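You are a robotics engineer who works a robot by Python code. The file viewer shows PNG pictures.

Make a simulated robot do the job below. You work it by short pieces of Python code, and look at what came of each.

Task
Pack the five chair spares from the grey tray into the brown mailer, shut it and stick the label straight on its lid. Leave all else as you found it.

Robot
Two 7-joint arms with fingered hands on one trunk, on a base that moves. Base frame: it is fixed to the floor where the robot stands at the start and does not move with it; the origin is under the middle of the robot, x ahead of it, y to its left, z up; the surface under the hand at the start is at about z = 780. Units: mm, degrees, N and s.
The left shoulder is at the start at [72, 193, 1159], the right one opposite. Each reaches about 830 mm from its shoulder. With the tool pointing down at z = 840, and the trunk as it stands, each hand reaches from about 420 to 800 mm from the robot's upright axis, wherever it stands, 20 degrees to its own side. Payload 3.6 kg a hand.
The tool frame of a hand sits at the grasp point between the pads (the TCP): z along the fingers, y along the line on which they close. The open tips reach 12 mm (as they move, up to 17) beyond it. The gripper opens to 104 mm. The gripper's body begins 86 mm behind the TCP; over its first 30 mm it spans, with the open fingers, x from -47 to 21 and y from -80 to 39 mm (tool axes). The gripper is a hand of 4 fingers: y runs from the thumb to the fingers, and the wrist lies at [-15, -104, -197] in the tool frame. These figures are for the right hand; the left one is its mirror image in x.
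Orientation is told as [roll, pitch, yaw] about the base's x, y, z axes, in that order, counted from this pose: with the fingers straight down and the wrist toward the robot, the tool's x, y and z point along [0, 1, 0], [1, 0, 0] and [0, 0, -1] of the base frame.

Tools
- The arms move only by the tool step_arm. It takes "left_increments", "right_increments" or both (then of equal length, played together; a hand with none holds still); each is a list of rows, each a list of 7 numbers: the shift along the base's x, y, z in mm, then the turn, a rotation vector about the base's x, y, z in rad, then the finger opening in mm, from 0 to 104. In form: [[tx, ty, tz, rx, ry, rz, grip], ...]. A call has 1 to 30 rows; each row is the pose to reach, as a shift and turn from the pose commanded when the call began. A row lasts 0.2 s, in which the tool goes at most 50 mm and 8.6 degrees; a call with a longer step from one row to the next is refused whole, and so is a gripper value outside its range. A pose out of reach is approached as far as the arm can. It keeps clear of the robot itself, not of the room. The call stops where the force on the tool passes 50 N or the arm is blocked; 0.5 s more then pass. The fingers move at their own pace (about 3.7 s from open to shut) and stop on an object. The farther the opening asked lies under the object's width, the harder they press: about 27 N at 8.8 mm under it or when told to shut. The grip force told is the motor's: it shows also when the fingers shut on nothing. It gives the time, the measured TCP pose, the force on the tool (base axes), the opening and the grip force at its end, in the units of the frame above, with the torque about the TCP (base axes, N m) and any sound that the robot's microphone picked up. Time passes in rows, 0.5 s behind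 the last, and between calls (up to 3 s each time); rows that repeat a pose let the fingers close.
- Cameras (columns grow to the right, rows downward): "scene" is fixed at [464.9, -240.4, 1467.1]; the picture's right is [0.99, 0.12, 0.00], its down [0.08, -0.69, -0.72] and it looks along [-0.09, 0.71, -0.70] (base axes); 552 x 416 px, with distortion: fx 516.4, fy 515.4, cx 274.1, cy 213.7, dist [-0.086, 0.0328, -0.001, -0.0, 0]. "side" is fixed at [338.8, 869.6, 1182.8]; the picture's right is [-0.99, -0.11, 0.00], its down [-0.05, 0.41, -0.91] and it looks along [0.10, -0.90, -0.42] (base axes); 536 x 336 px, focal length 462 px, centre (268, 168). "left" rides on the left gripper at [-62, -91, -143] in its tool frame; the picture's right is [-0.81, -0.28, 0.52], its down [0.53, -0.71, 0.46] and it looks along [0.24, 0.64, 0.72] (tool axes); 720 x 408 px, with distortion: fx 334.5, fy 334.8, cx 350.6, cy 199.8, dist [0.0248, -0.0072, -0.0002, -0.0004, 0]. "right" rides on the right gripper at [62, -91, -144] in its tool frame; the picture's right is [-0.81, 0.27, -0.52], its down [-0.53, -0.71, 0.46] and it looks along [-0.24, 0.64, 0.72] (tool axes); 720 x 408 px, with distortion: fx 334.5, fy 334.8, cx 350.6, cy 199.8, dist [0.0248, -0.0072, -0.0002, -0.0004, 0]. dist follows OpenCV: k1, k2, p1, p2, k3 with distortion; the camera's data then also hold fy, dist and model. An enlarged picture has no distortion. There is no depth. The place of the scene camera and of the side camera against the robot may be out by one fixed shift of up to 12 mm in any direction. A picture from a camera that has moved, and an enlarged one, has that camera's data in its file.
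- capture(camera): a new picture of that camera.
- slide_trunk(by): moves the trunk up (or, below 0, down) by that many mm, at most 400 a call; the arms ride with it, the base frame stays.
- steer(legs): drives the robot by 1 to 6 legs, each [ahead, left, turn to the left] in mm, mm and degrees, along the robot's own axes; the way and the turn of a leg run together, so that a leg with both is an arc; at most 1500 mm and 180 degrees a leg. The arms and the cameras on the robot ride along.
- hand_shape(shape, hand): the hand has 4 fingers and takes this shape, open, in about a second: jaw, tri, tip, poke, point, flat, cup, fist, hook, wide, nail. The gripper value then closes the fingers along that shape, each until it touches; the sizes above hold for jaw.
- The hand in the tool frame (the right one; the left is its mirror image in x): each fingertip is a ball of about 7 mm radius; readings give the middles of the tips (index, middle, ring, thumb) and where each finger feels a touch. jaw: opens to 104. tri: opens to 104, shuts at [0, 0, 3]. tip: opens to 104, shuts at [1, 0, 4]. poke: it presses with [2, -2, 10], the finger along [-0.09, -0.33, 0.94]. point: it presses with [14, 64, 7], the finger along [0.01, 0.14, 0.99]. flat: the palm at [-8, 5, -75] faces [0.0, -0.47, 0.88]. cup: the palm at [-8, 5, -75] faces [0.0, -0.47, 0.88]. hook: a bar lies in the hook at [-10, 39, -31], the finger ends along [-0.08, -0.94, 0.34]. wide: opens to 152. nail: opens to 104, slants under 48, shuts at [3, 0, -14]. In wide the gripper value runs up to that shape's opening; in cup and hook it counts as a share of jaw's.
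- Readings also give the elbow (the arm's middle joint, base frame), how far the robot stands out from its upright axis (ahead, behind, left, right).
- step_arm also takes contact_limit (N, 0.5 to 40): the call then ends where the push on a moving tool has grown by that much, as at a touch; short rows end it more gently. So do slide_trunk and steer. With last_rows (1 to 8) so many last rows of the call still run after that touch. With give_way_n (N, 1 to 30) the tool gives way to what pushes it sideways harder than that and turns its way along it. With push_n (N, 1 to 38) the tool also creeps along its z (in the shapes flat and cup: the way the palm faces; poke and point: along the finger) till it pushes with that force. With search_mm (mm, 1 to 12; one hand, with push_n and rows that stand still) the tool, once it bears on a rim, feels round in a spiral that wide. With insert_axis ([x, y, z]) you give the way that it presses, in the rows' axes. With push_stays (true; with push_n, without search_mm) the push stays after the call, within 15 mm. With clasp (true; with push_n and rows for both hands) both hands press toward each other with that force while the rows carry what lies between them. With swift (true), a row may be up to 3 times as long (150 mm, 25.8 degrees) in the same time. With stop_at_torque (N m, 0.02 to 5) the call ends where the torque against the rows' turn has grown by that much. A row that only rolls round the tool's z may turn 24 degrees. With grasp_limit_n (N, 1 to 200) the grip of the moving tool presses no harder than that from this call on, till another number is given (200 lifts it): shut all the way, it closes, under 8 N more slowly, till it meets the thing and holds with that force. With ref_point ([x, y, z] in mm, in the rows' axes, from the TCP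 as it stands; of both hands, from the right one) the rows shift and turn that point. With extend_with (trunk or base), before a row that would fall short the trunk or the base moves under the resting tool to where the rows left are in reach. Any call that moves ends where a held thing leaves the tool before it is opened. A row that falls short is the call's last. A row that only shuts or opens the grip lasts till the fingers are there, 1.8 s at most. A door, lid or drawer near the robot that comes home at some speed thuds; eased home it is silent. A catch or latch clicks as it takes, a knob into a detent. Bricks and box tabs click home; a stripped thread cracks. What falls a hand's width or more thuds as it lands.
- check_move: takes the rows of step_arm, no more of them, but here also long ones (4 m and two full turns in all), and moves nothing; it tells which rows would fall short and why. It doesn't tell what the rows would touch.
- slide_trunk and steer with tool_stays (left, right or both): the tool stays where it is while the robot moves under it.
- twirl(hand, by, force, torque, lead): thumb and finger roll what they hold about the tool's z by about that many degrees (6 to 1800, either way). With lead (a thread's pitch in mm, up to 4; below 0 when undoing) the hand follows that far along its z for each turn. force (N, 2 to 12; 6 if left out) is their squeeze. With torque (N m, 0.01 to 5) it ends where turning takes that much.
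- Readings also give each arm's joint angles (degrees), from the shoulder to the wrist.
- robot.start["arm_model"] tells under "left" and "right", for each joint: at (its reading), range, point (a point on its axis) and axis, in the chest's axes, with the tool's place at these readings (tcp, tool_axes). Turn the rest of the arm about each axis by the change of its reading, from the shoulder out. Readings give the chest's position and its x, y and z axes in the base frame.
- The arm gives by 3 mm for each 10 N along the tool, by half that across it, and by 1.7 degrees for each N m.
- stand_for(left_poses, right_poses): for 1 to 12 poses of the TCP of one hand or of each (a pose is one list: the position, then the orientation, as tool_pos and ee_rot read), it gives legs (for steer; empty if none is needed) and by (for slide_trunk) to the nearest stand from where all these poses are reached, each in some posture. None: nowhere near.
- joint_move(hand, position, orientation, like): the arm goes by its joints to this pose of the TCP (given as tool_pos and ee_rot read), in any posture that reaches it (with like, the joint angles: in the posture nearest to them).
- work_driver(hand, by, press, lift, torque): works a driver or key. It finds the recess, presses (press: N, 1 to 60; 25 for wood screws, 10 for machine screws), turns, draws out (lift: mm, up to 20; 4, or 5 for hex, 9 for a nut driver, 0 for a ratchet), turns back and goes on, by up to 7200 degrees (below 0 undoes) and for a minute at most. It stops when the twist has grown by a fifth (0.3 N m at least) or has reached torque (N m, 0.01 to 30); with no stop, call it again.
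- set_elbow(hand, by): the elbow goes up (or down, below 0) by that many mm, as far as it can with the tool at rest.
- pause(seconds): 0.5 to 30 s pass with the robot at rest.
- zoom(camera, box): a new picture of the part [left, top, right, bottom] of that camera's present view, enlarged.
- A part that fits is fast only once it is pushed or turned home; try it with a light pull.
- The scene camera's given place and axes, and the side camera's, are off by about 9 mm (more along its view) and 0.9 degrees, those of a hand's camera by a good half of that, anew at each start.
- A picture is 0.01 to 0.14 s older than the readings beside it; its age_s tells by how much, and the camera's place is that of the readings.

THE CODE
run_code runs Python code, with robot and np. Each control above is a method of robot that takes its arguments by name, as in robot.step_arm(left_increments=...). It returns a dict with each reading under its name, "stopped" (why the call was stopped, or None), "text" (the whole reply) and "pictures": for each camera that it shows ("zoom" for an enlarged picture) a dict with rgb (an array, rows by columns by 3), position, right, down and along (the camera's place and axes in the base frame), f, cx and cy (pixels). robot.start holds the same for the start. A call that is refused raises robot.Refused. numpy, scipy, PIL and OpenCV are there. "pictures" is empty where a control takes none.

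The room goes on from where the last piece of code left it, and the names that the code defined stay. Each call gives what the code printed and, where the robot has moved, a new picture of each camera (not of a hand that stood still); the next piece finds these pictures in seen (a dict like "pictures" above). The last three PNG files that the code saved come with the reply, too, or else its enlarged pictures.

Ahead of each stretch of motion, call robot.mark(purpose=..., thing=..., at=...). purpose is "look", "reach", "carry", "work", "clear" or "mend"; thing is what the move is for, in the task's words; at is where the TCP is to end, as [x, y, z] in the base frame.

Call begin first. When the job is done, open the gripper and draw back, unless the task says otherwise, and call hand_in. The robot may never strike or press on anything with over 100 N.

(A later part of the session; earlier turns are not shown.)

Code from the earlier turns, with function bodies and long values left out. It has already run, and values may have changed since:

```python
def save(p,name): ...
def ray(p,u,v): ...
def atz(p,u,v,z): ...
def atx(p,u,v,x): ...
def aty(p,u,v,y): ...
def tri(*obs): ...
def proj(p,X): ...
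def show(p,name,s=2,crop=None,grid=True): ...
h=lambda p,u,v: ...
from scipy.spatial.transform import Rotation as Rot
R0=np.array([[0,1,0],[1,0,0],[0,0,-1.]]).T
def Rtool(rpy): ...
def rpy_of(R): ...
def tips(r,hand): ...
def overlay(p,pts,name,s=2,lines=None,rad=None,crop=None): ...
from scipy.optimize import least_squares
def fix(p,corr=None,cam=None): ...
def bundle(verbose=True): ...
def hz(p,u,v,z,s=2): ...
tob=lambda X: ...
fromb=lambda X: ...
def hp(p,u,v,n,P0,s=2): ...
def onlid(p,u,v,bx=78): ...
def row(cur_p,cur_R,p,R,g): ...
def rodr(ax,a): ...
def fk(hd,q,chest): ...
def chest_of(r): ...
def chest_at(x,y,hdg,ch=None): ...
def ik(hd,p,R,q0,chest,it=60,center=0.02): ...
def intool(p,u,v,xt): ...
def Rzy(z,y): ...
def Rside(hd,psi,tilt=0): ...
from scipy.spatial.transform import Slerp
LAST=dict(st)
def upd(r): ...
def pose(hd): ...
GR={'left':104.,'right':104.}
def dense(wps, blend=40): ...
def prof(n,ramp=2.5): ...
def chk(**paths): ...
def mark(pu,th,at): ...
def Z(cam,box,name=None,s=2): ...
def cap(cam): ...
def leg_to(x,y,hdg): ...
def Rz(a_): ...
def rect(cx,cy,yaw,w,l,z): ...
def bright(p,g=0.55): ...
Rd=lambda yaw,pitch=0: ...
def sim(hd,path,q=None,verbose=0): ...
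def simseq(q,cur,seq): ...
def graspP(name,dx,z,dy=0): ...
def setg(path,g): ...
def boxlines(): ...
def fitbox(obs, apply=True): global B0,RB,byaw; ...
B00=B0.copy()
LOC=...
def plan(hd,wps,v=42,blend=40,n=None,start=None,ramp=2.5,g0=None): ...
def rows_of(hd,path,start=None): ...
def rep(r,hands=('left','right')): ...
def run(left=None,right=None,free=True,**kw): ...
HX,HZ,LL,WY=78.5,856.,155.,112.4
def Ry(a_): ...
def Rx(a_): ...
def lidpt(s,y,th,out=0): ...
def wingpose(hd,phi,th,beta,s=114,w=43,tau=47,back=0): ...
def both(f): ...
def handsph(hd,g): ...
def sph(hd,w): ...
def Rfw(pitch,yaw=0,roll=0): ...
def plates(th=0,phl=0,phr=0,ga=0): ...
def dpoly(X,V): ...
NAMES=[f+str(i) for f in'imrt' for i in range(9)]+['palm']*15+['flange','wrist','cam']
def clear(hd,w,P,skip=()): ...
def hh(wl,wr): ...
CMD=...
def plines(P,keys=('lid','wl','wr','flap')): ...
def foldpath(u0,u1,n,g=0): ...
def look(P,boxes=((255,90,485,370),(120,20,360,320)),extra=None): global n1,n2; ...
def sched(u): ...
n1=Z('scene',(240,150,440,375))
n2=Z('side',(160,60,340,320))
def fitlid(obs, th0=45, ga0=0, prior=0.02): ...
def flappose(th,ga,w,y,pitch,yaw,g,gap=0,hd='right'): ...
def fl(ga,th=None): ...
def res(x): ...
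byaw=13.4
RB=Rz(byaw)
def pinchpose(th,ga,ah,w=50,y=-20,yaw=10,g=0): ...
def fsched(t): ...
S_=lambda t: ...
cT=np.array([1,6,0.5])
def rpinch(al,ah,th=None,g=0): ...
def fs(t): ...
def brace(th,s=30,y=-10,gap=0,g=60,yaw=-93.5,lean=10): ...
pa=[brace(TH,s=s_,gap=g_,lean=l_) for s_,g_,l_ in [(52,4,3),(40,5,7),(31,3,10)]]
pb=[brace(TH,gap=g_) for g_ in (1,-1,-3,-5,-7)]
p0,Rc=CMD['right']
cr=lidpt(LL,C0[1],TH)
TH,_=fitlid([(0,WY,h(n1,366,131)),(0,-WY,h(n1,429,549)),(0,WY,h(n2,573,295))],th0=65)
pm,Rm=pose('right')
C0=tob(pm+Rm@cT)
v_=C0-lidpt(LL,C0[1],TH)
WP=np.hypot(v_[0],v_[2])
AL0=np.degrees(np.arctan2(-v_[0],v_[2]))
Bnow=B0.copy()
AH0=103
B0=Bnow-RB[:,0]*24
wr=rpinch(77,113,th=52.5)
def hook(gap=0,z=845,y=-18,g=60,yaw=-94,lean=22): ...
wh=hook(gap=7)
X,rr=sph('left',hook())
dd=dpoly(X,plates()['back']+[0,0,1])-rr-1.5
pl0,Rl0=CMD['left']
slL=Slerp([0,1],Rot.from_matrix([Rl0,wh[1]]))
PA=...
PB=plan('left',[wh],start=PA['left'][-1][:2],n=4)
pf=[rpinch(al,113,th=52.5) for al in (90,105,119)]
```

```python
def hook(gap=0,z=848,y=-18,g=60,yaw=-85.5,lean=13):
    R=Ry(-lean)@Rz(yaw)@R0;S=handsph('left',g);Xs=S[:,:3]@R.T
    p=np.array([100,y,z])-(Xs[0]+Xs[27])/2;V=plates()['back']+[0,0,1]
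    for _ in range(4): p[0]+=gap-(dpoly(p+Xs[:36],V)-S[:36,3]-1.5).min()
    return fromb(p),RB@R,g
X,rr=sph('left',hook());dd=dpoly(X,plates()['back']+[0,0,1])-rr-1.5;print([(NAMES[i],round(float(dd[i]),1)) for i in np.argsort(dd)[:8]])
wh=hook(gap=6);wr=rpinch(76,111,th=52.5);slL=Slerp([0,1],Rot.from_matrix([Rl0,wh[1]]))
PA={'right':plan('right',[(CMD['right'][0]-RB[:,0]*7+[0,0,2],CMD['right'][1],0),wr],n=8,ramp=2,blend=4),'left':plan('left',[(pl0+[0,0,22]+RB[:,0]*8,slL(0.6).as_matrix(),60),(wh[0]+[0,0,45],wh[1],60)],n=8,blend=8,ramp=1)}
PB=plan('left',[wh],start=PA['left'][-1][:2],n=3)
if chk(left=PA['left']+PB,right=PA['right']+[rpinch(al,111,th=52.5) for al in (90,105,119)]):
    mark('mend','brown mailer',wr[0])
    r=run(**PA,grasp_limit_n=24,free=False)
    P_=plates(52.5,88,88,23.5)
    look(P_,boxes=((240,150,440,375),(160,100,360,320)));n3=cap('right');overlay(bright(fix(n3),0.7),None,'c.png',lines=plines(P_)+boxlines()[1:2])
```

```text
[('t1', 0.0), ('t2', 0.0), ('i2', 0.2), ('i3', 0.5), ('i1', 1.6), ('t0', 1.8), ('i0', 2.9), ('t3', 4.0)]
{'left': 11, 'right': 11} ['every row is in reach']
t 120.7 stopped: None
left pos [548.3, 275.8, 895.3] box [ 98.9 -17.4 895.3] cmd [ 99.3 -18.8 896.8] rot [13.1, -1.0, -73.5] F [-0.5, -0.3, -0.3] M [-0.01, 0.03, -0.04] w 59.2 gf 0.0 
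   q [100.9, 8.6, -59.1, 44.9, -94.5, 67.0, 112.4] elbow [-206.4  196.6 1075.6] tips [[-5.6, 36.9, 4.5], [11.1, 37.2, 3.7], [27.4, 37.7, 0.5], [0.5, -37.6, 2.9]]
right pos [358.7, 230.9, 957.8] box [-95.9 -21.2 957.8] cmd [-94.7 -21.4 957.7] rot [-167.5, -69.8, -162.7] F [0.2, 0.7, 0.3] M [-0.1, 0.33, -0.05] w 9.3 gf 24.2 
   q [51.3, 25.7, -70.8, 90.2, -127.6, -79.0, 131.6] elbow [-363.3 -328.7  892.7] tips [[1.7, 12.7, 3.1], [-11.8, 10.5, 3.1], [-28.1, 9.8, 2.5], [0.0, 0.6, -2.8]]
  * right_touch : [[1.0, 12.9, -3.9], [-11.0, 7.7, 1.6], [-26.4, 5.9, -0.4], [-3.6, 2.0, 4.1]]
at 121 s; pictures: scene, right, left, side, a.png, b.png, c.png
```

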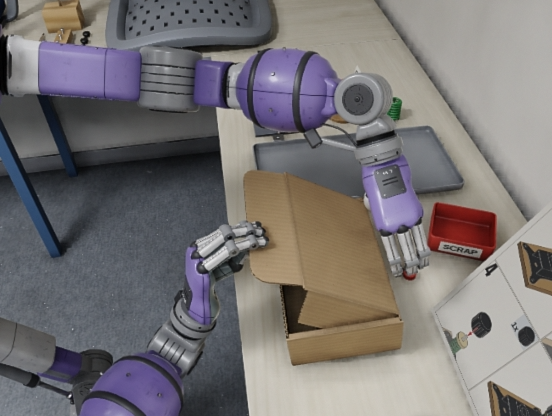

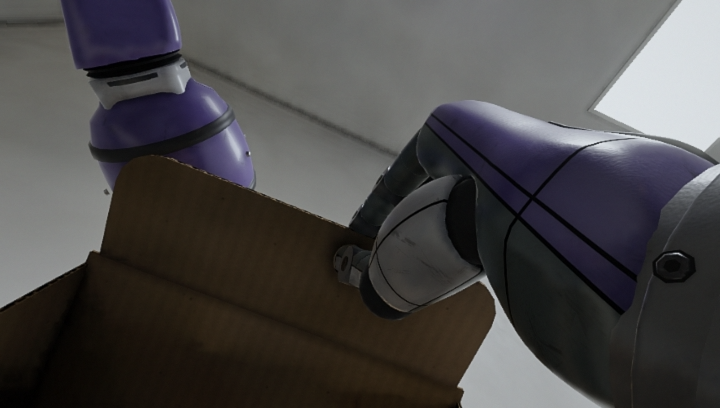

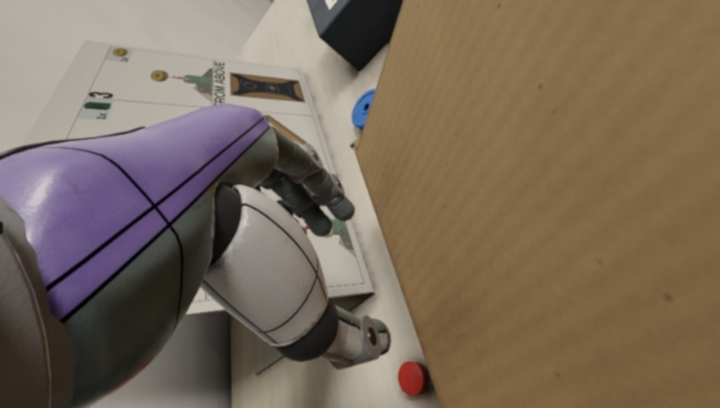

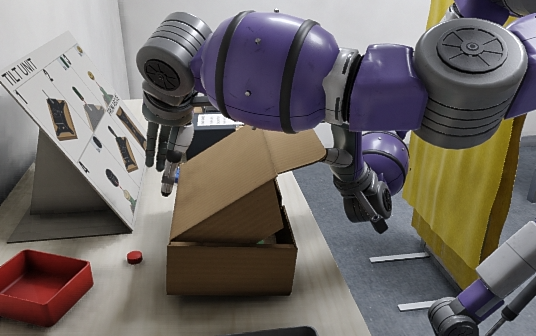

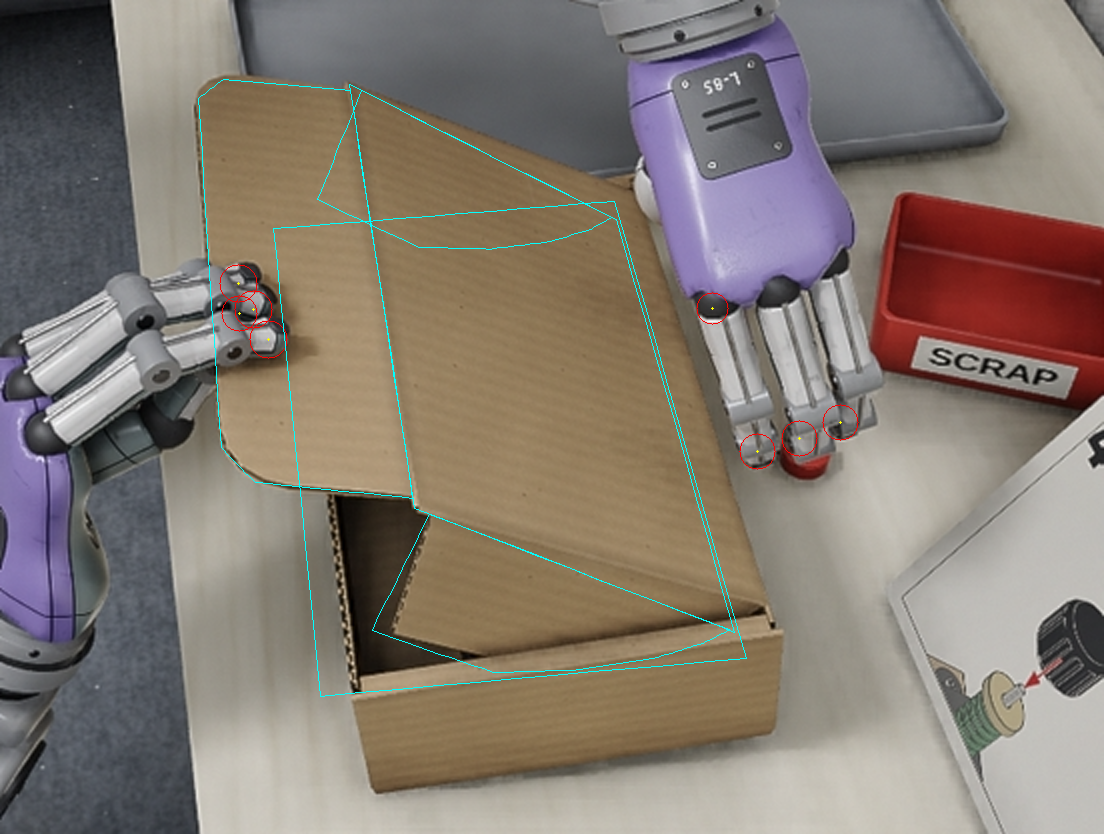

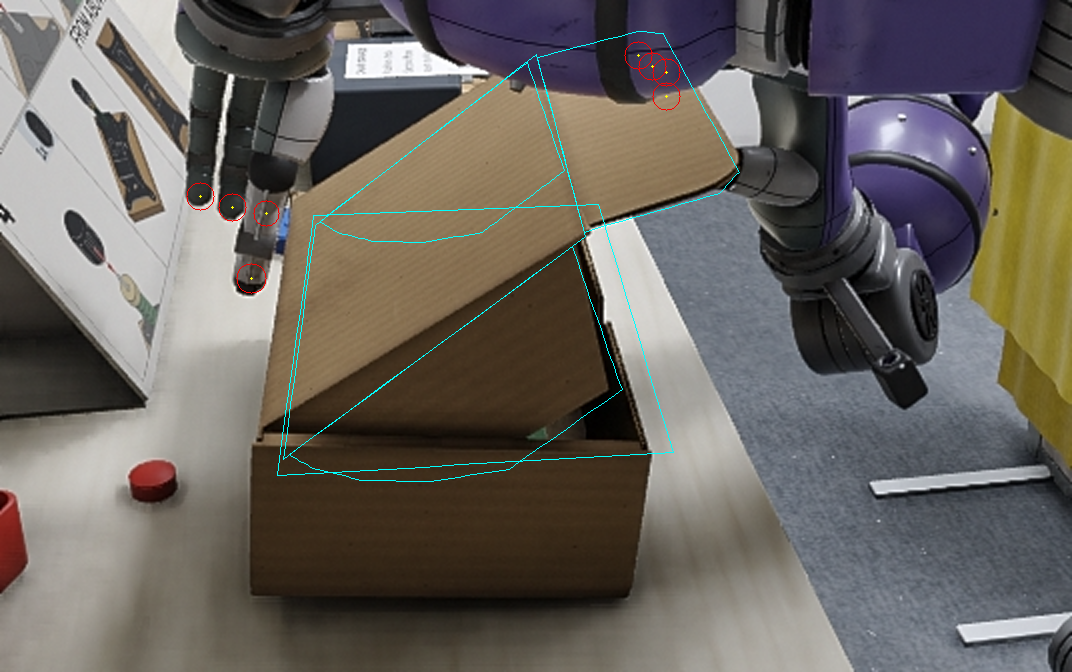

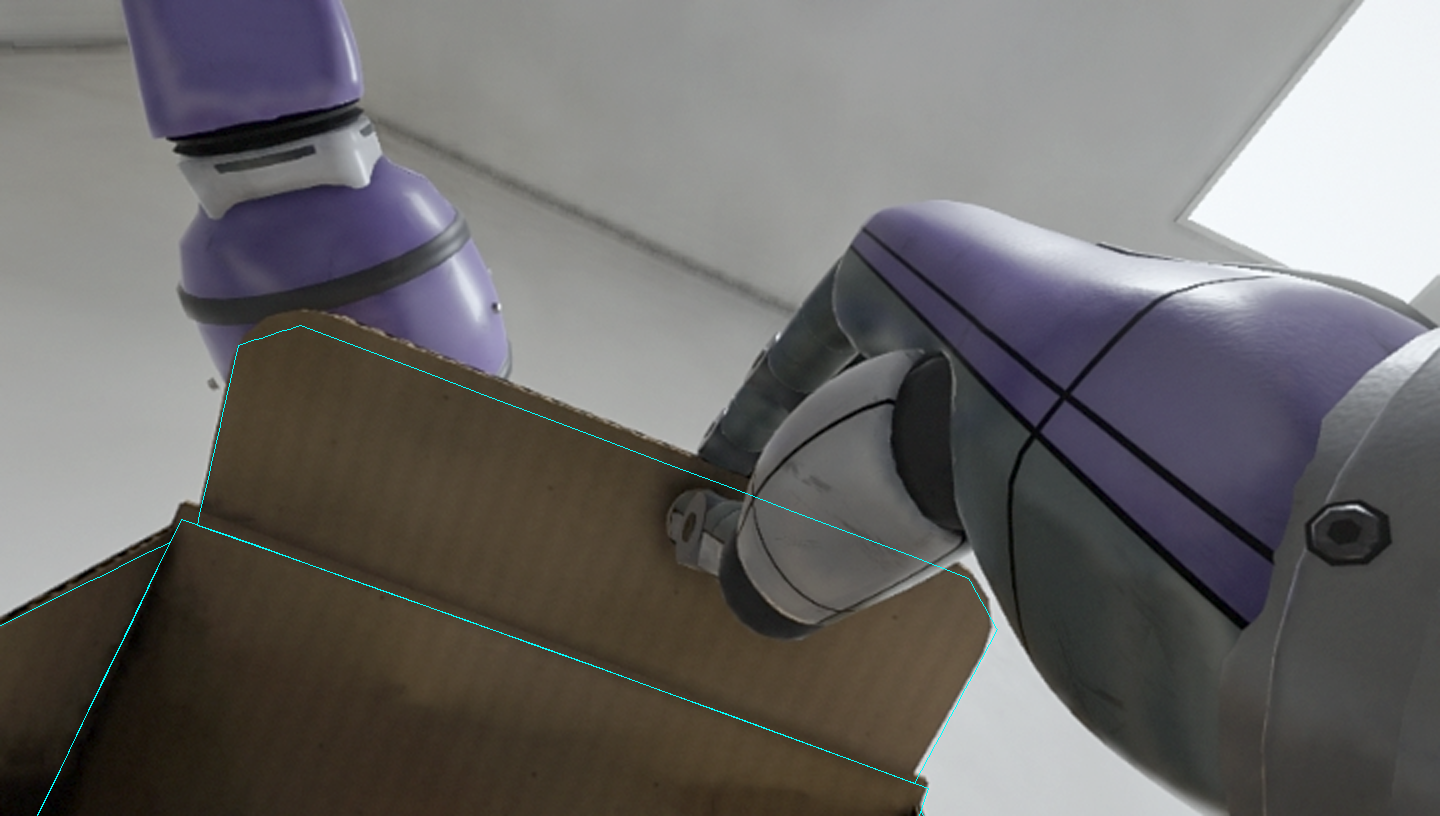

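```python
def fittilt(obs,lob,x0):
    def res(x):
        o=[];piv=np.array([-80,0,783.])
        W=lambda X:Rz(x[2])@(Ry(-x[3])@(np.array(X,float)-piv)+piv)+[x[0],x[1],0]
        for X,(p,u,v) in obs+[(lidpt(LL,y,x[4]),o_) for y,o_ in lob]:
            q=fix(p);P=W(X);o.append((proj(q,P)[0]-[u,v])*((P-q['position'])@q['along'])/q['f'])
        return np.concatenate(o)
    s=least_squares(res,x0);print(s.x,s.fun);return s.x
x=fittilt([(LOC['FRt'],h(n1,353,695)),(LOC['FRb'],h(n1,374,793)),(LOC['BRb'],h(n1,770,735)),(LOC['BRt'],h(n1,783,629)),(LOC['BLt'],h(n2,252,444)),(LOC['FLb'],h(n2,630,596)),(LOC['FLt'],h(n2,651,453)),(LOC['BLb'],h(n2,251,595))],[(WY,h(n1,347,85)),(-WY,h(n1,415,505)),(WY,h(n2,587,229))],[B0[0],B0[1],byaw,5,55])
B0=np.array([x[0],x[1],0]);byaw=x[2];RB=Rz(byaw);print((B0-B00)@RB)
pm,Rm=pose('right');C0=tob(pm+Rm@cT);piv=np.array([-80,0,783.]);cr=Ry(-x[3])@(lidpt(LL,C0[1],x[4])-piv)+piv;v_=C0-cr;print('w',np.hypot(v_[0],v_[2]),'alpha',np.degrees(np.arctan2(-v_[0],v_[2])),C0,'hinge',Ry(-x[3])@(lidpt(0,0,0)-piv)+piv)
print(tob(LAST['left_tool_pos']),tob(hook(gap=3)[0]))
chk(left=plan('left',[(hook(gap=5)[0]+[0,0,35],hook()[1],60),hook(gap=3)],n=5))
```

```text
[465.4 275.5  12.9   5.8  53. ] [-0.4 -0.3 -0.3  0.3  0.2 -0.5 -0.2  0.9  0.7  0.4 -1.1 -0.   0.  -0.
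  0.1 -0.6 -0.3 -1.1  1.2  0.5  0.4  1. ]
[ 6.  -2.3  0. ]
w 54.858965003529285 alpha 77.83842393532721 [-115.8  -18.8  963.5] hinge [ 70.3   0.  871.6]
[ 80.9 -18.2 895.3] [ 96.  -18.8 851.8]
{'left': 5} ['every row is in reach']
at 121 s; pictures: scene, side
```

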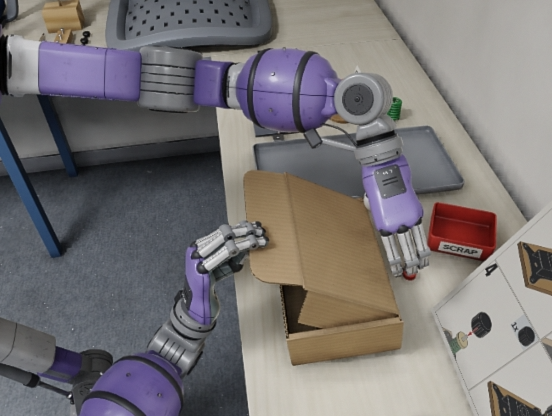

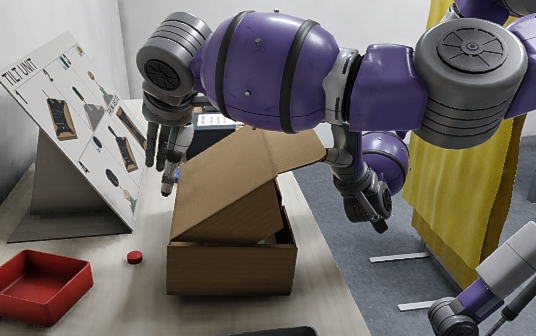

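```python
WP=54.8;Rr0=Ry(111-66)@RB.T@CMD['right'][1];C0=tob(CMD['right'][0]+CMD['right'][1]@cT);TH=52.5
wh=hook(gap=0)
mark('mend','brown mailer',wh[0])
pl_=plan('left',[(hook(gap=5)[0]+[0,0,38],wh[1],60),wh],n=6,blend=10,ramp=1.5)
def sh(w,dx=0,dz=0): return (w[0]+RB[:,0]*dx+[0,0,dz],w[1],w[2])
pr_=[(*CMD['right'],0)]*2+plan('right',[rpinch(75,111)],n=4,ramp=1.5)
r=run(left=pl_,right=pr_,free=False)
ts=prof(5,1.5)
mark('work','brown mailer: front flap of the lid',rpinch(92,111)[0])
r=run(left=[sh(wh,-9*t) for t in ts],right=[sh(rpinch(75+17*t,111+2*t),-2*t) for t in ts],free=False)
B0=B0-RB[:,0]*6
P_=plates(TH,88,88,39.5)
look(P_,boxes=((240,150,440,375),(160,100,360,320)));n3=cap('right');overlay(bright(fix(n3),0.7),None,'c.png',lines=plines(P_)+boxlines()[1:2])
```

```text
t 122.4 stopped: None
left pos [560.5, 280.2, 851.8] box [ 93.8 -16.6 851.8] cmd [ 92.6 -18.8 851.8] rot [13.0, -0.8, -73.0] F [0.5, 1.1, 0.7] M [-0.03, -0.03, -0.01] w 59.3 gf 0.1 
   q [100.1, 2.5, -58.3, 30.0, -92.9, 63.4, 101.9] elbow [-221.   166.7 1074.3] tips [[-5.6, 36.9, 4.5], [11.1, 37.2, 3.7], [27.4, 37.7, 0.5], [0.5, -37.6, 2.9]]
right pos [377.2, 233.8, 957.9] box [-95.3 -21.  957.9] cmd [-95.4 -20.  958.8] rot [-168.1, -69.9, -162.3] F [-0.5, -0.5, -1.1] M [0.05, 0.48, 0.0] w 8.5 gf 24.4 
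   q [53.1, 24.7, -70.2, 87.0, -126.7, -78.8, 134.0] elbow [-376.6 -322.   892.6] tips [[11.1, 11.3, 4.3], [-11.1, 10.1, 3.5], [-28.1, 9.8, 2.5], [6.3, 0.8, -1.8]]
  * left_touch : [[-14.7, 42.7, -8.9], None, None, None]
  * right_touch : [[12.0, 11.5, -2.5], [-10.5, 5.5, 0.2], [-27.9, 5.5, -1.4], [1.9, 1.3, 4.9]]
t 123.9 stopped: None
left pos [552.9, 276.7, 852.7] box [ 85.6 -18.3 852.7] cmd [ 83.6 -18.8 851.8] rot [13.2, -0.9, -72.8] F [9.1, 0.9, -0.8] M [-0.01, 0.03, 0.1] w 60.5 gf 0.1 
   q [98.2, 6.1, -59.3, 38.5, -94.3, 62.8, 107.1] elbow [-223.5  184.8 1062.1] tips [[-3.8, 37.8, 4.2], [11.1, 37.2, 3.7], [27.4, 37.7, 0.5], [2.3, -37.0, 2.5]]
right pos [370.0, 235.3, 943.1] box [-101.9  -17.9  943.1] cmd [-99.1 -20.  942.8] rot [-167.4, -67.3, -162.7] F [-6.7, 0.3, 5.0] M [-0.11, 0.07, -0.02] w 10.4 gf 23.7 
   q [53.2, 23.0, -71.4, 81.8, -129.8, -83.2, 136.1] elbow [-371.2 -310.3  890.9] tips [[2.1, 13.1, 2.4], [-10.9, 11.5, 3.5], [-28.3, 11.2, 1.4], [1.8, 1.7, -2.9]]
  * left_touch : [[-8.7, 39.5, -3.5], None, None, [-4.3, -40.0, -4.1]]
  * right_touch : [[3.7, 10.7, -1.3], [-9.8, 7.5, 0.6], [-27.1, 5.5, -0.4], [-2.5, 3.7, 3.4]]
at 124 s; pictures: scene, right, left, side, a.png, b.png, c.png
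```

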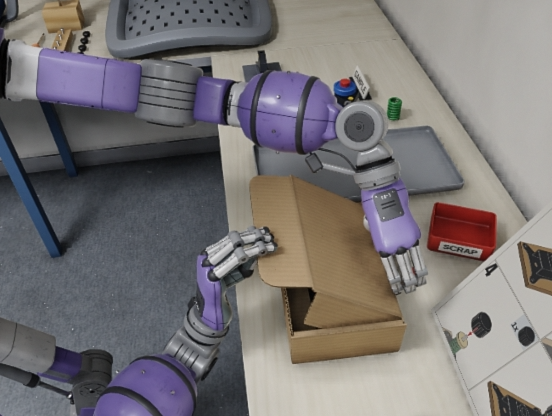

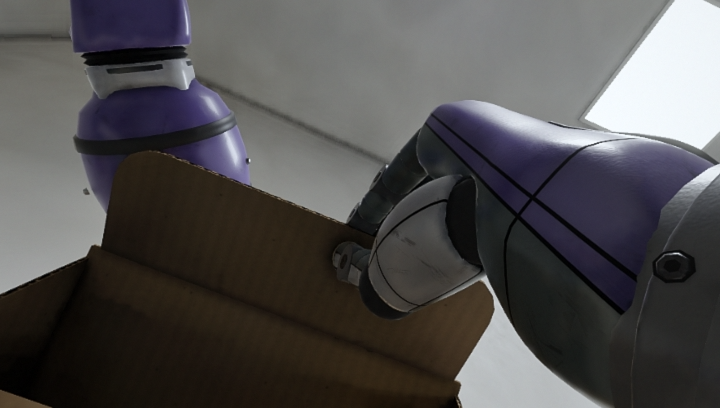

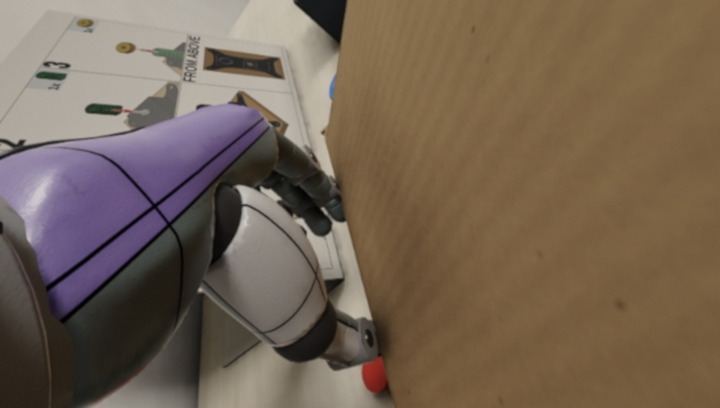

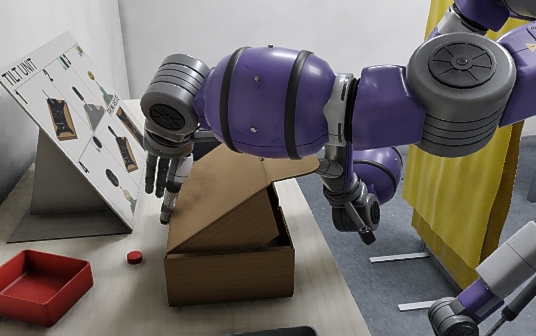

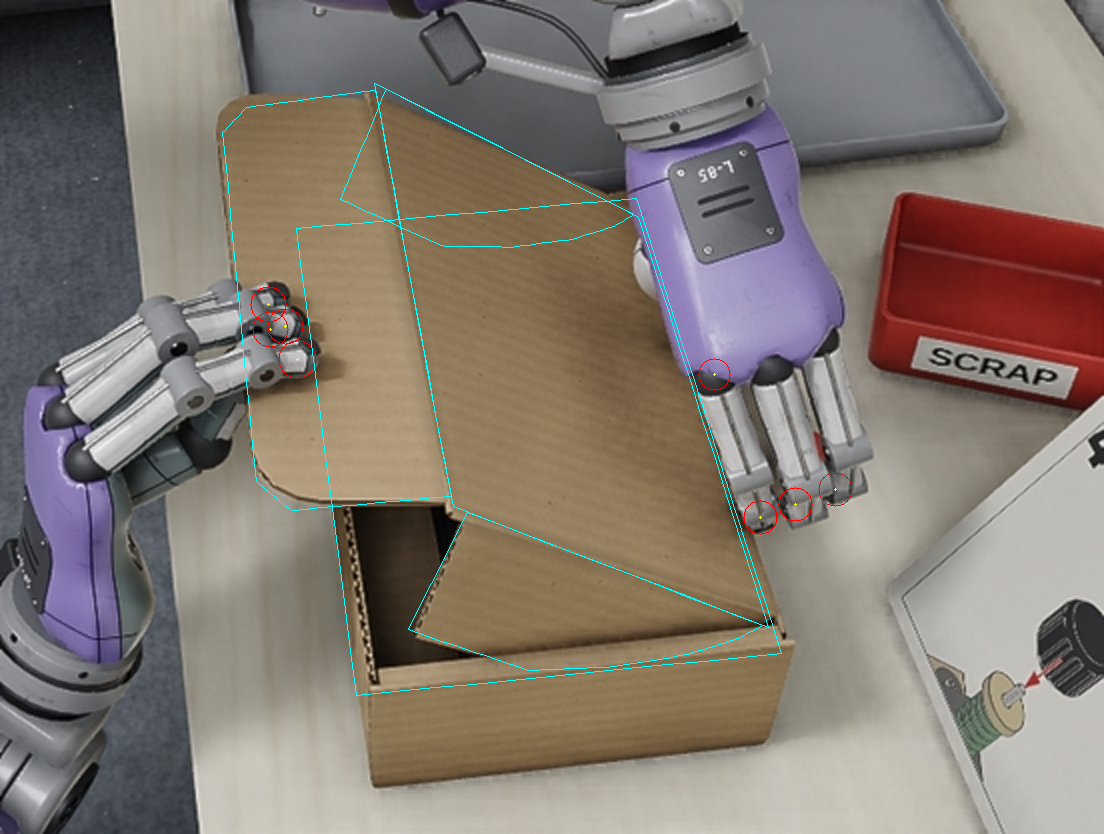

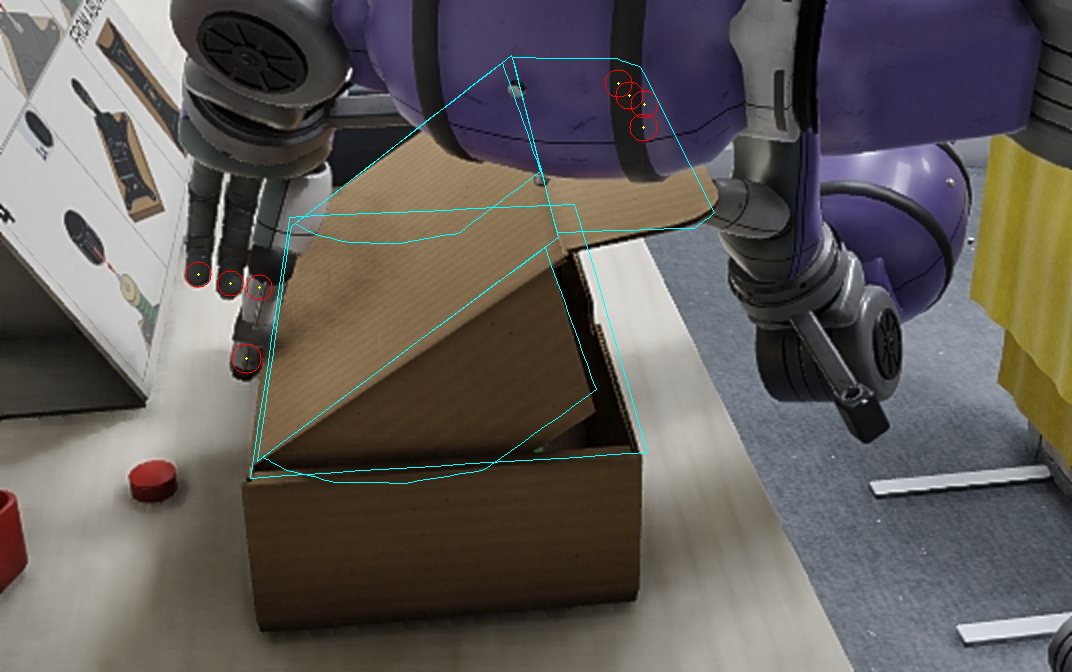

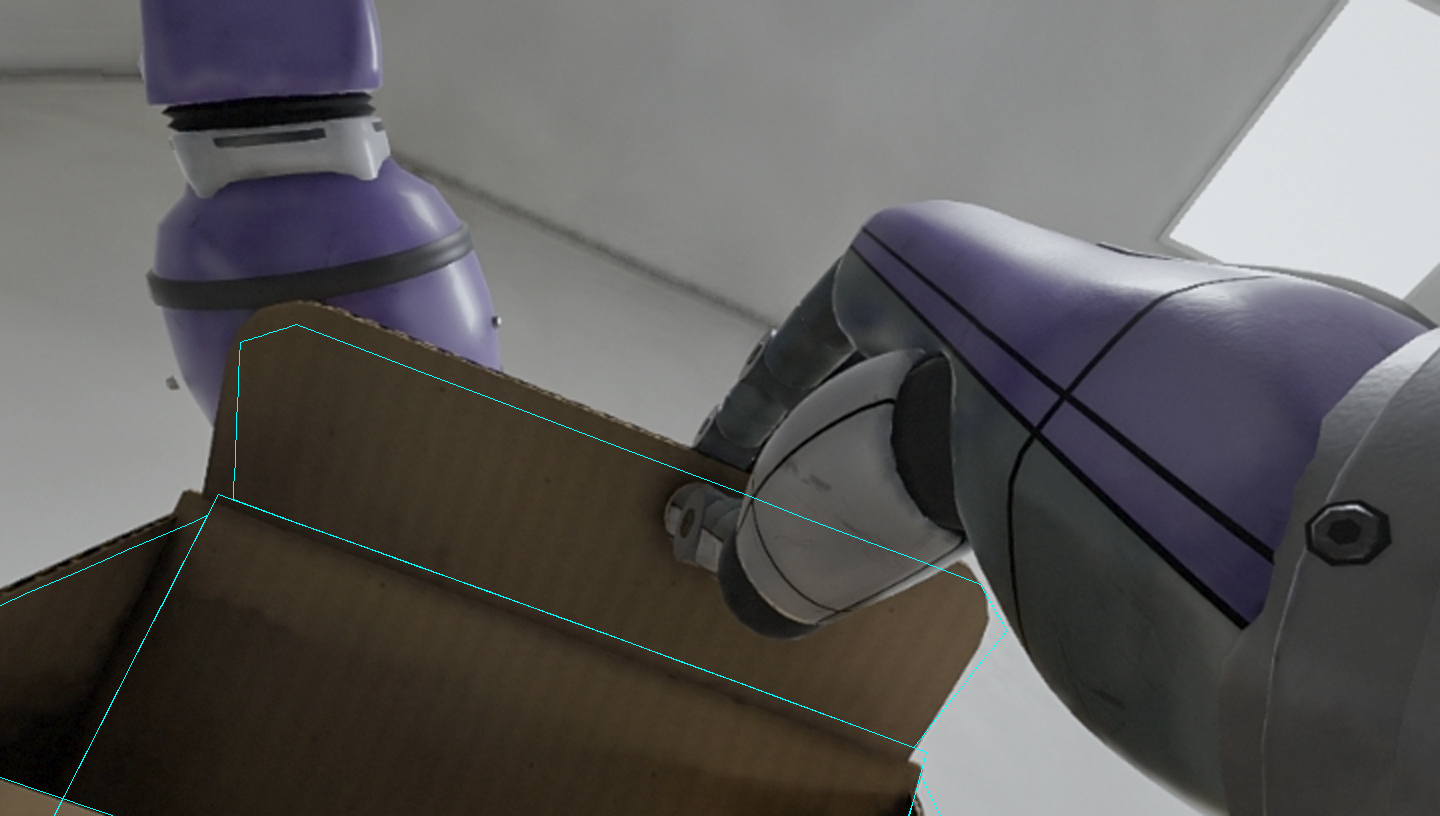

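```python
x=fittilt([(LOC['FRt'],h(n1,370,686)),(LOC['FRb'],h(n1,374,786)),(LOC['BRb'],h(n1,765,744)),(LOC['BRt'],h(n1,794,641)),(LOC['BLt'],h(n2,243,482)),(LOC['FLb'],h(n2,637,600)),(LOC['FLt'],h(n2,641,454)),(LOC['BLb'],h(n2,258,629))],[(WY,h(n1,371,92)),(-WY,h(n1,446,510)),(WY,h(n2,566,252))],[B0[0],B0[1],byaw,0,55])
def setfit(x):
    global B0,byaw,RB,TH
    B0=np.array([x[0],x[1],0]);byaw=x[2];RB=Rz(byaw);TH=x[4];print('from start',(B0-B00)@RB)
def flapstate():
    pm,Rm=pose('right');C=tob(pm+Rm@cT);v_=C-lidpt(LL,C[1],TH);al=np.degrees(np.arctan2(-v_[0],v_[2]));print('w',np.hypot(v_[0],v_[2]),'alpha',al,'gamma',al-TH);return np.hypot(v_[0],v_[2]),al
setfit(x);WP,AL0=flapstate()
Rr0=Ry(113-66)@RB.T@CMD['right'][1];C0=tob(CMD['right'][0]+CMD['right'][1]@cT)
off0=(CMD['right'][0]-rpinch(AL0,113)[0])@RB;print('cmd offset',off0)
TH0=TH;wl0=(*CMD['left'],60)
def stage(t):
    bx=-14*t
    return sh(wl0,bx-2.5*t,-3*min(1,2*t)),sh(rpinch(AL0+(120-AL0)*t,113-2*t,th=TH0+(52.5-TH0)*t),bx+off0[0]+2.5*t,off0[2])
ts=prof(9,1.5);PP=[stage(t) for t in ts]
def tableclear(hd,w):
    S=handsph(hd,w[2]);X=(np.array(w[0])+S[:,:3]@w[1].T-B00)@Rz(15.45);dd=dpoly(X,plates()['table'])-S[:,3];return round(float(dd.min()),1),NAMES[dd.argmin()]
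print([tableclear('right',w[1]) for w in PP])
if chk(left=[w[0] for w in PP],right=[w[1] for w in PP]):
    mark('work','brown mailer: front flap of the lid',PP[-1][1][0])
    r=run(left=[w[0] for w in PP[:5]],right=[w[1] for w in PP[:5]],free=False)
    Bk=B0.copy();B0=Bk-RB[:,0]*14*ts[4];t_=TH0+(52.5-TH0)*ts[4]
    P_=plates(t_,88,88,AL0+(120-AL0)*ts[4]-t_)
    look(P_,boxes=((240,150,440,375),(160,100,360,320)));n3=cap('right');overlay(bright(fix(n3),0.7),None,'c.png',lines=plines(P_)+boxlines()[1:2])
    B0=Bk
```

```text
[463.4 278.5  13.5   0.5  55.5] [-0.3  0.  -0.6  0.8 -0.2 -0.2 -0.2  0.2  0.1  0.2 -1.2 -0.2  0.3  1.
 -0.1 -0.4 -1.6 -0.7  1.5  0.3 -0.4  0.8]
from start [4.7 1.  0. ]
w 54.06068973898833 alpha 84.84229210623366 gamma 29.381084499907885
cmd offset [ 2.8 -0.  -0.3]
[(23.0, 'wrist'), (25.1, 'wrist'), (26.8, 'flange'), (25.7, 'flange'), (24.6, 'flange'), (23.2, 'flange'), (21.8, 'flange'), (20.2, 'flange'), (19.6, 'flange')]
{'left': 9, 'right': 9} ['every row is in reach']
t 125.6 stopped: None
left pos [544.3, 278.1, 851.6] box [ 78.6 -19.2 851.6] cmd [ 75.3 -22.9 848.8] rot [13.6, -1.0, -72.1] F [14.3, 4.1, 3.3] M [-0.04, 0.01, 0.24] w 57.5 gf 1.8 
   q [96.6, 8.9, -60.0, 44.9, -95.5, 62.1, 111.2] elbow [-226.7  200.3 1052.7] tips [[-2.9, 36.7, 4.4], [11.4, 34.6, 4.0], [27.4, 37.7, 0.5], [4.7, -35.9, 3.4]]
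right pos [366.2, 232.5, 932.8] box [-105.2  -22.1  932.8] cmd [-105.2  -22.1  932.8] rot [-168.2, -67.4, -161.8] F [-12.6, -5.7, 8.6] M [-0.13, -0.23, -0.02] w 9.7 gf 24.8 
   q [52.4, 22.2, -71.9, 79.5, -130.4, -85.3, 136.9] elbow [-379.1 -305.3  888.6] tips [[6.2, 14.3, 3.5], [-10.4, 13.0, 3.5], [-28.3, 12.3, 2.8], [2.6, 4.8, -5.0]]
  * left_touch : [[-8.1, 40.7, -4.2], None, None, [-2.0, -37.7, -4.8]]
  * right_touch : [[7.7, 10.1, 2.0], [-9.9, 8.8, 2.5], [-27.7, 7.8, -0.6], [3.4, 8.3, -2.1]]
at 126 s; pictures: scene, right, left, side, a.png, b.png, c.png
```

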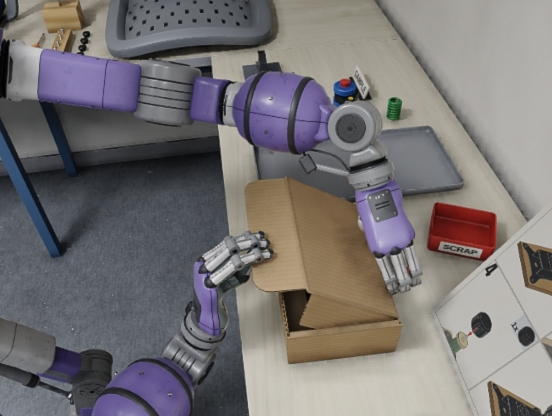

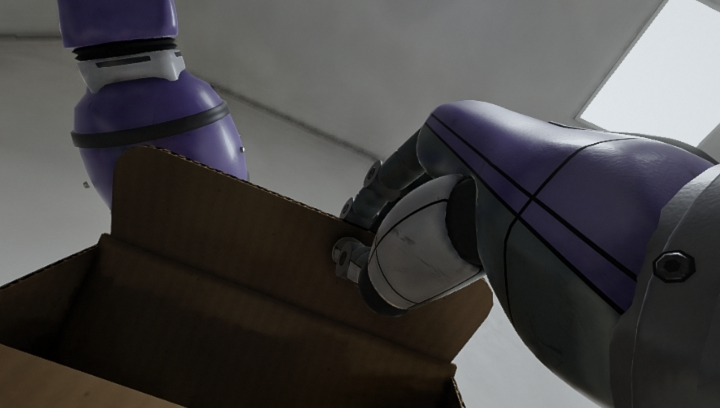

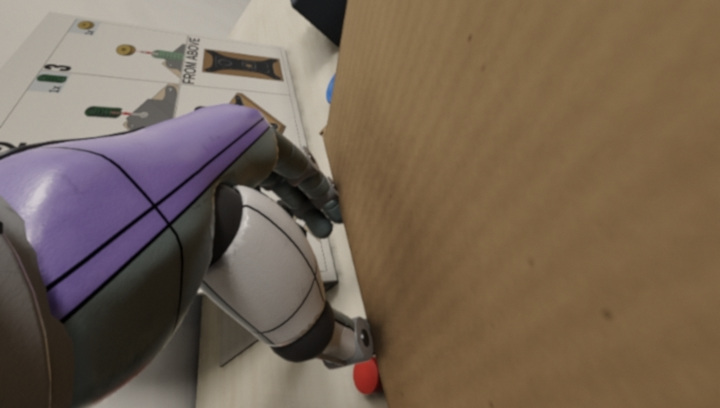

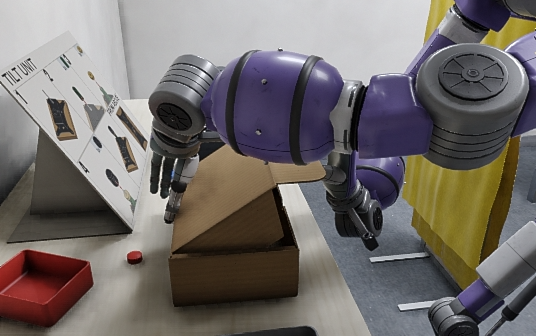

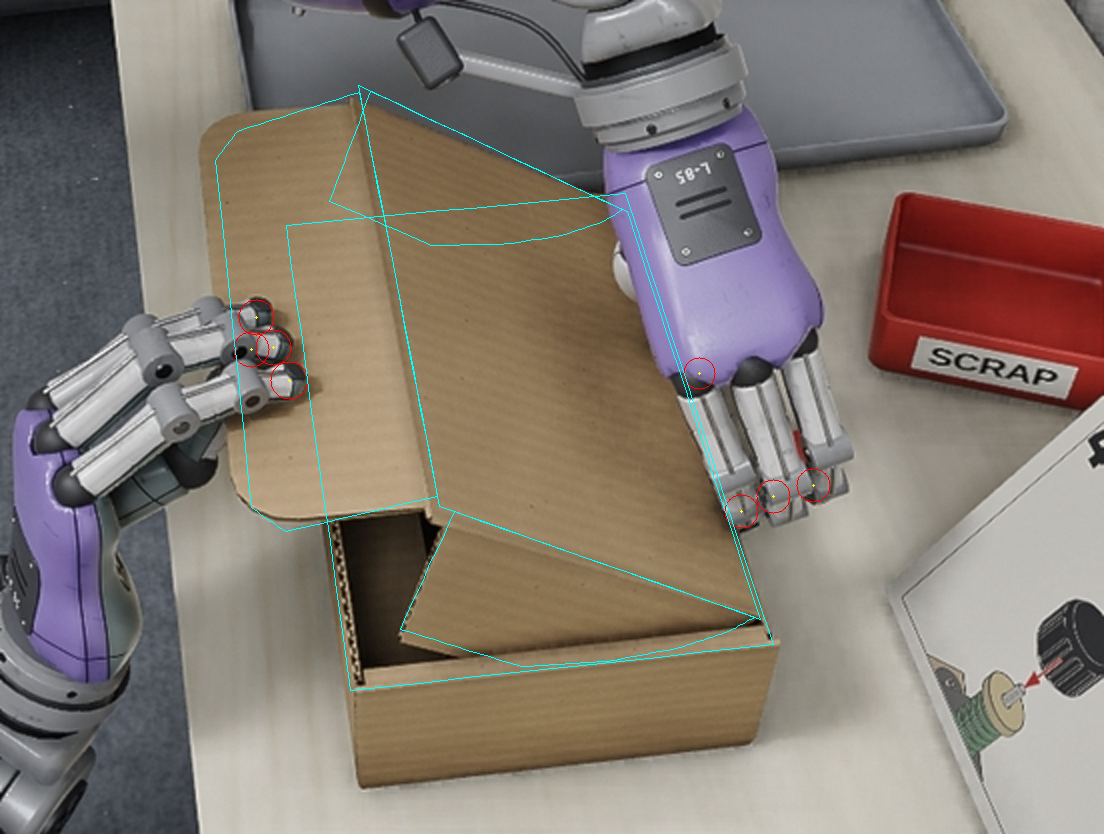

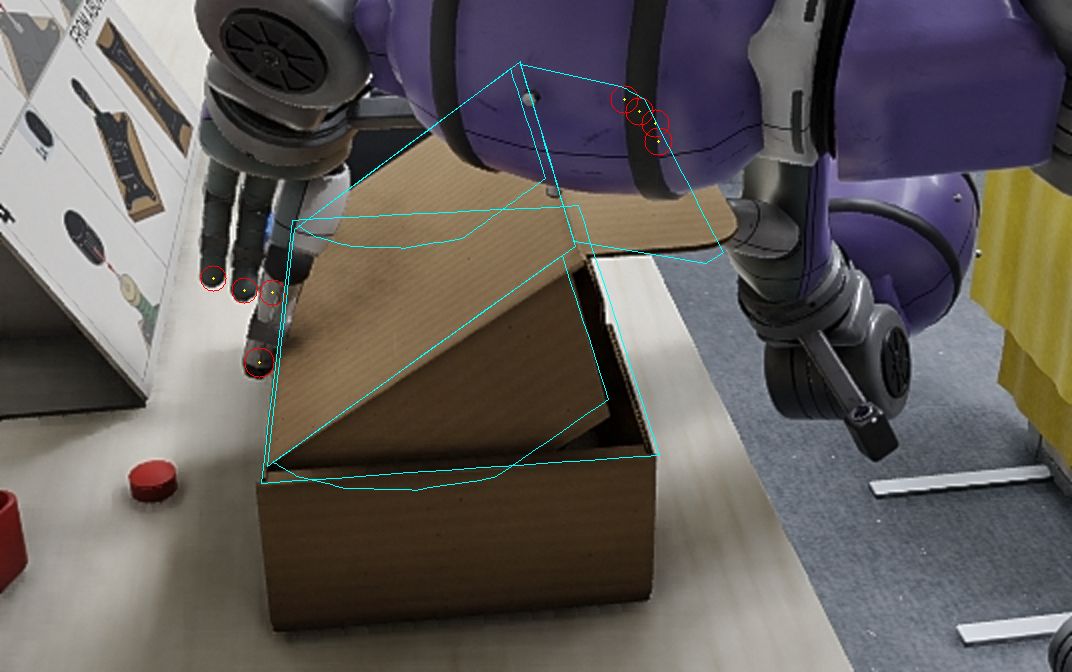

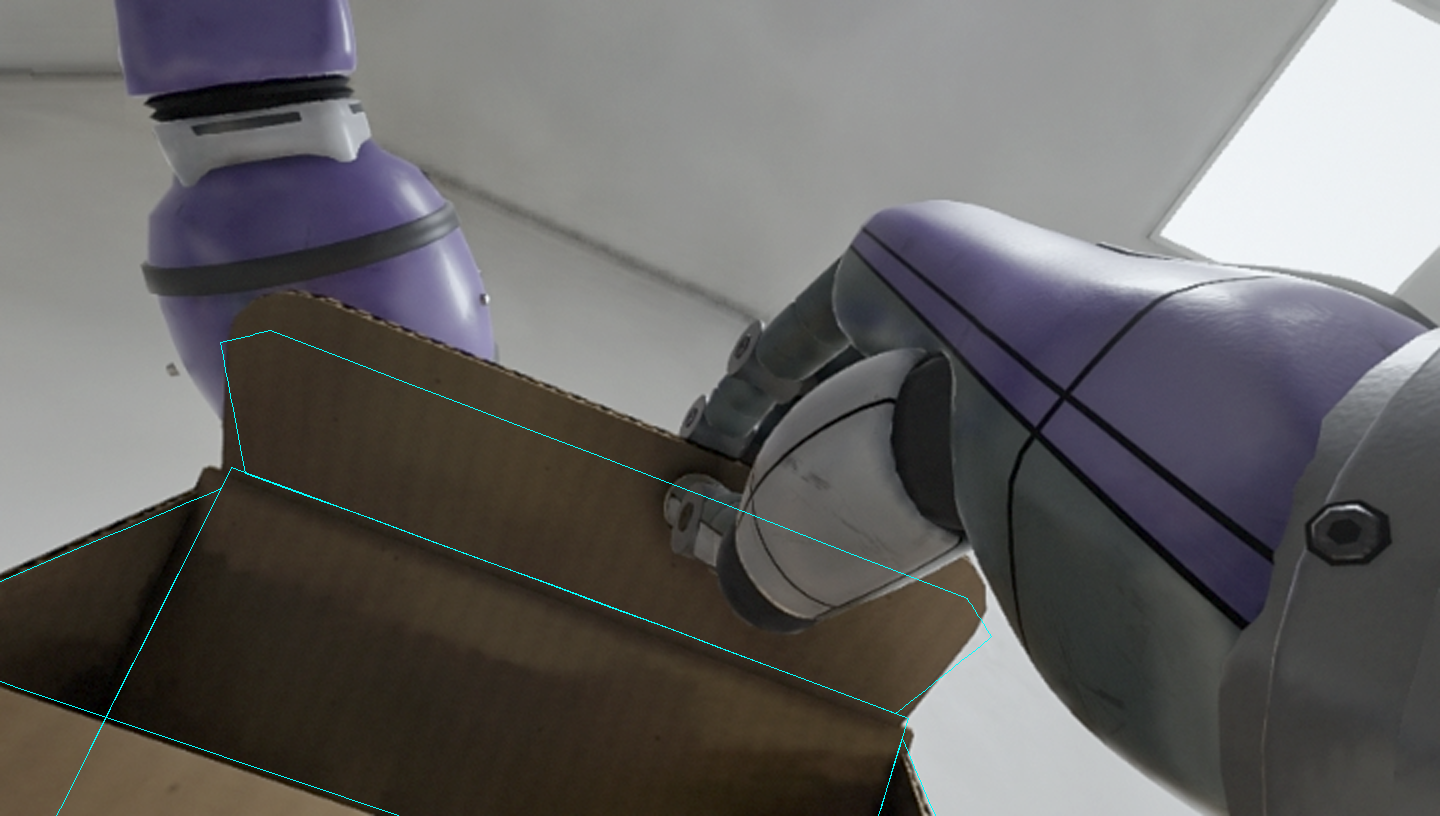

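```python
CMD['right']=(PP[4][1][0],PP[4][1][1])
def run(left=None,right=None,free=True,**kw):
    paths={k:v for k,v in (('left',left),('right',right)) if v is not None}
    r=robot.step_arm(**{hd+'_increments':rows_of(hd,p) for hd,p in paths.items()},**kw); upd(r)
    for hd,p in paths.items():
        moved=np.linalg.norm(np.array(p[-1][0])-CMD[hd][0])>3
        GR[hd]=p[-1][2]; pm,Rm=pose(hd)
        if r['stopped'] or np.linalg.norm(pm-p[-1][0])>(6 if free else 20) or 'push_n' in kw: CMD[hd]=(pm,Rm)
        else:
            al=0.35 if (moved and free) else 0
            CMD[hd]=((1-al)*np.array(p[-1][0])+al*pm,Rot.from_rotvec(al*Rot.from_matrix(Rm@p[-1][1].T).as_rotvec()).as_matrix()@p[-1][1])
    rep(r,paths); return r
t0=ts[4];us=prof(6,1.5);PQ=[]
for u in us:
    l_,r_=stage(t0+(1.2-t0)*u);PQ.append((l_,sh(r_,3*u,-1*u)))
print([tableclear('right',w[1]) for w in PQ],tob(PQ[-1][1][0]))
if chk(left=[w[0] for w in PQ],right=[w[1] for w in PQ]):
    mark('work','brown mailer: front flap of the lid',PQ[-1][1][0])
    r=run(left=[w[0] for w in PQ],right=[w[1] for w in PQ],free=False,grasp_limit_n=12)
    Bk=B0.copy();B0=Bk-RB[:,0]*16
    P_=plates(55,88,88,62)
    look(P_,boxes=((240,150,440,375),(160,100,360,320)));n3=cap('right');overlay(bright(fix(n3),0.7),None,'c.png',lines=plines(P_)+boxlines()[1:2])
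```

```text
[(23.9, 'flange'), (21.8, 'flange'), (19.6, 'flange'), (17.1, 'flange'), (14.6, 'flange'), (13.7, 'flange')] [-92.7 -22.3 912. ]
{'left': 6, 'right': 6} ['every row is in reach']
t 127.2 stopped: None
left pos [535.5, 274.6, 850.7] box [ 69.2 -20.5 850.7] cmd [ 64.9 -22.9 848.8] rot [13.5, -0.9, -72.2] F [10.7, 2.3, 3.3] M [0.06, 0.04, 0.24] w 59.4 gf 0.3 
   q [95.3, 11.3, -60.7, 50.8, -96.5, 61.9, 114.8] elbow [-229.3  210.5 1047.9] tips [[-2.6, 38.7, 4.1], [11.7, 35.9, 2.7], [27.4, 37.7, 0.5], [3.9, -36.7, 3.0]]
right pos [375.2, 234.4, 914.2] box [-96.  -22.3 914.2] cmd [-92.7 -22.3 912. ] rot [-167.9, -68.9, -162.4] F [-7.9, -1.7, 4.1] M [-0.07, -0.28, -0.19] w 11.1 gf 12.0 
   q [52.7, 20.4, -72.0, 74.6, -129.7, -86.3, 139.2] elbow [-376.3 -297.2  885.5] tips [[4.9, 10.5, 3.1], [-11.2, 13.8, 4.5], [-27.6, 13.8, 1.8], [1.2, -4.3, 0.0]]
  * left_touch : [[-7.8, 40.1, -3.5], None, None, [-2.4, -39.4, -3.8]]
  * right_touch : [[5.1, 6.5, 5.0], [-14.0, 10.6, 9.5], [-28.1, 9.9, 3.6], [1.7, 1.1, -2.3]]
at 127 s; pictures: scene, right, left, side, a.png, b.png, c.png
```

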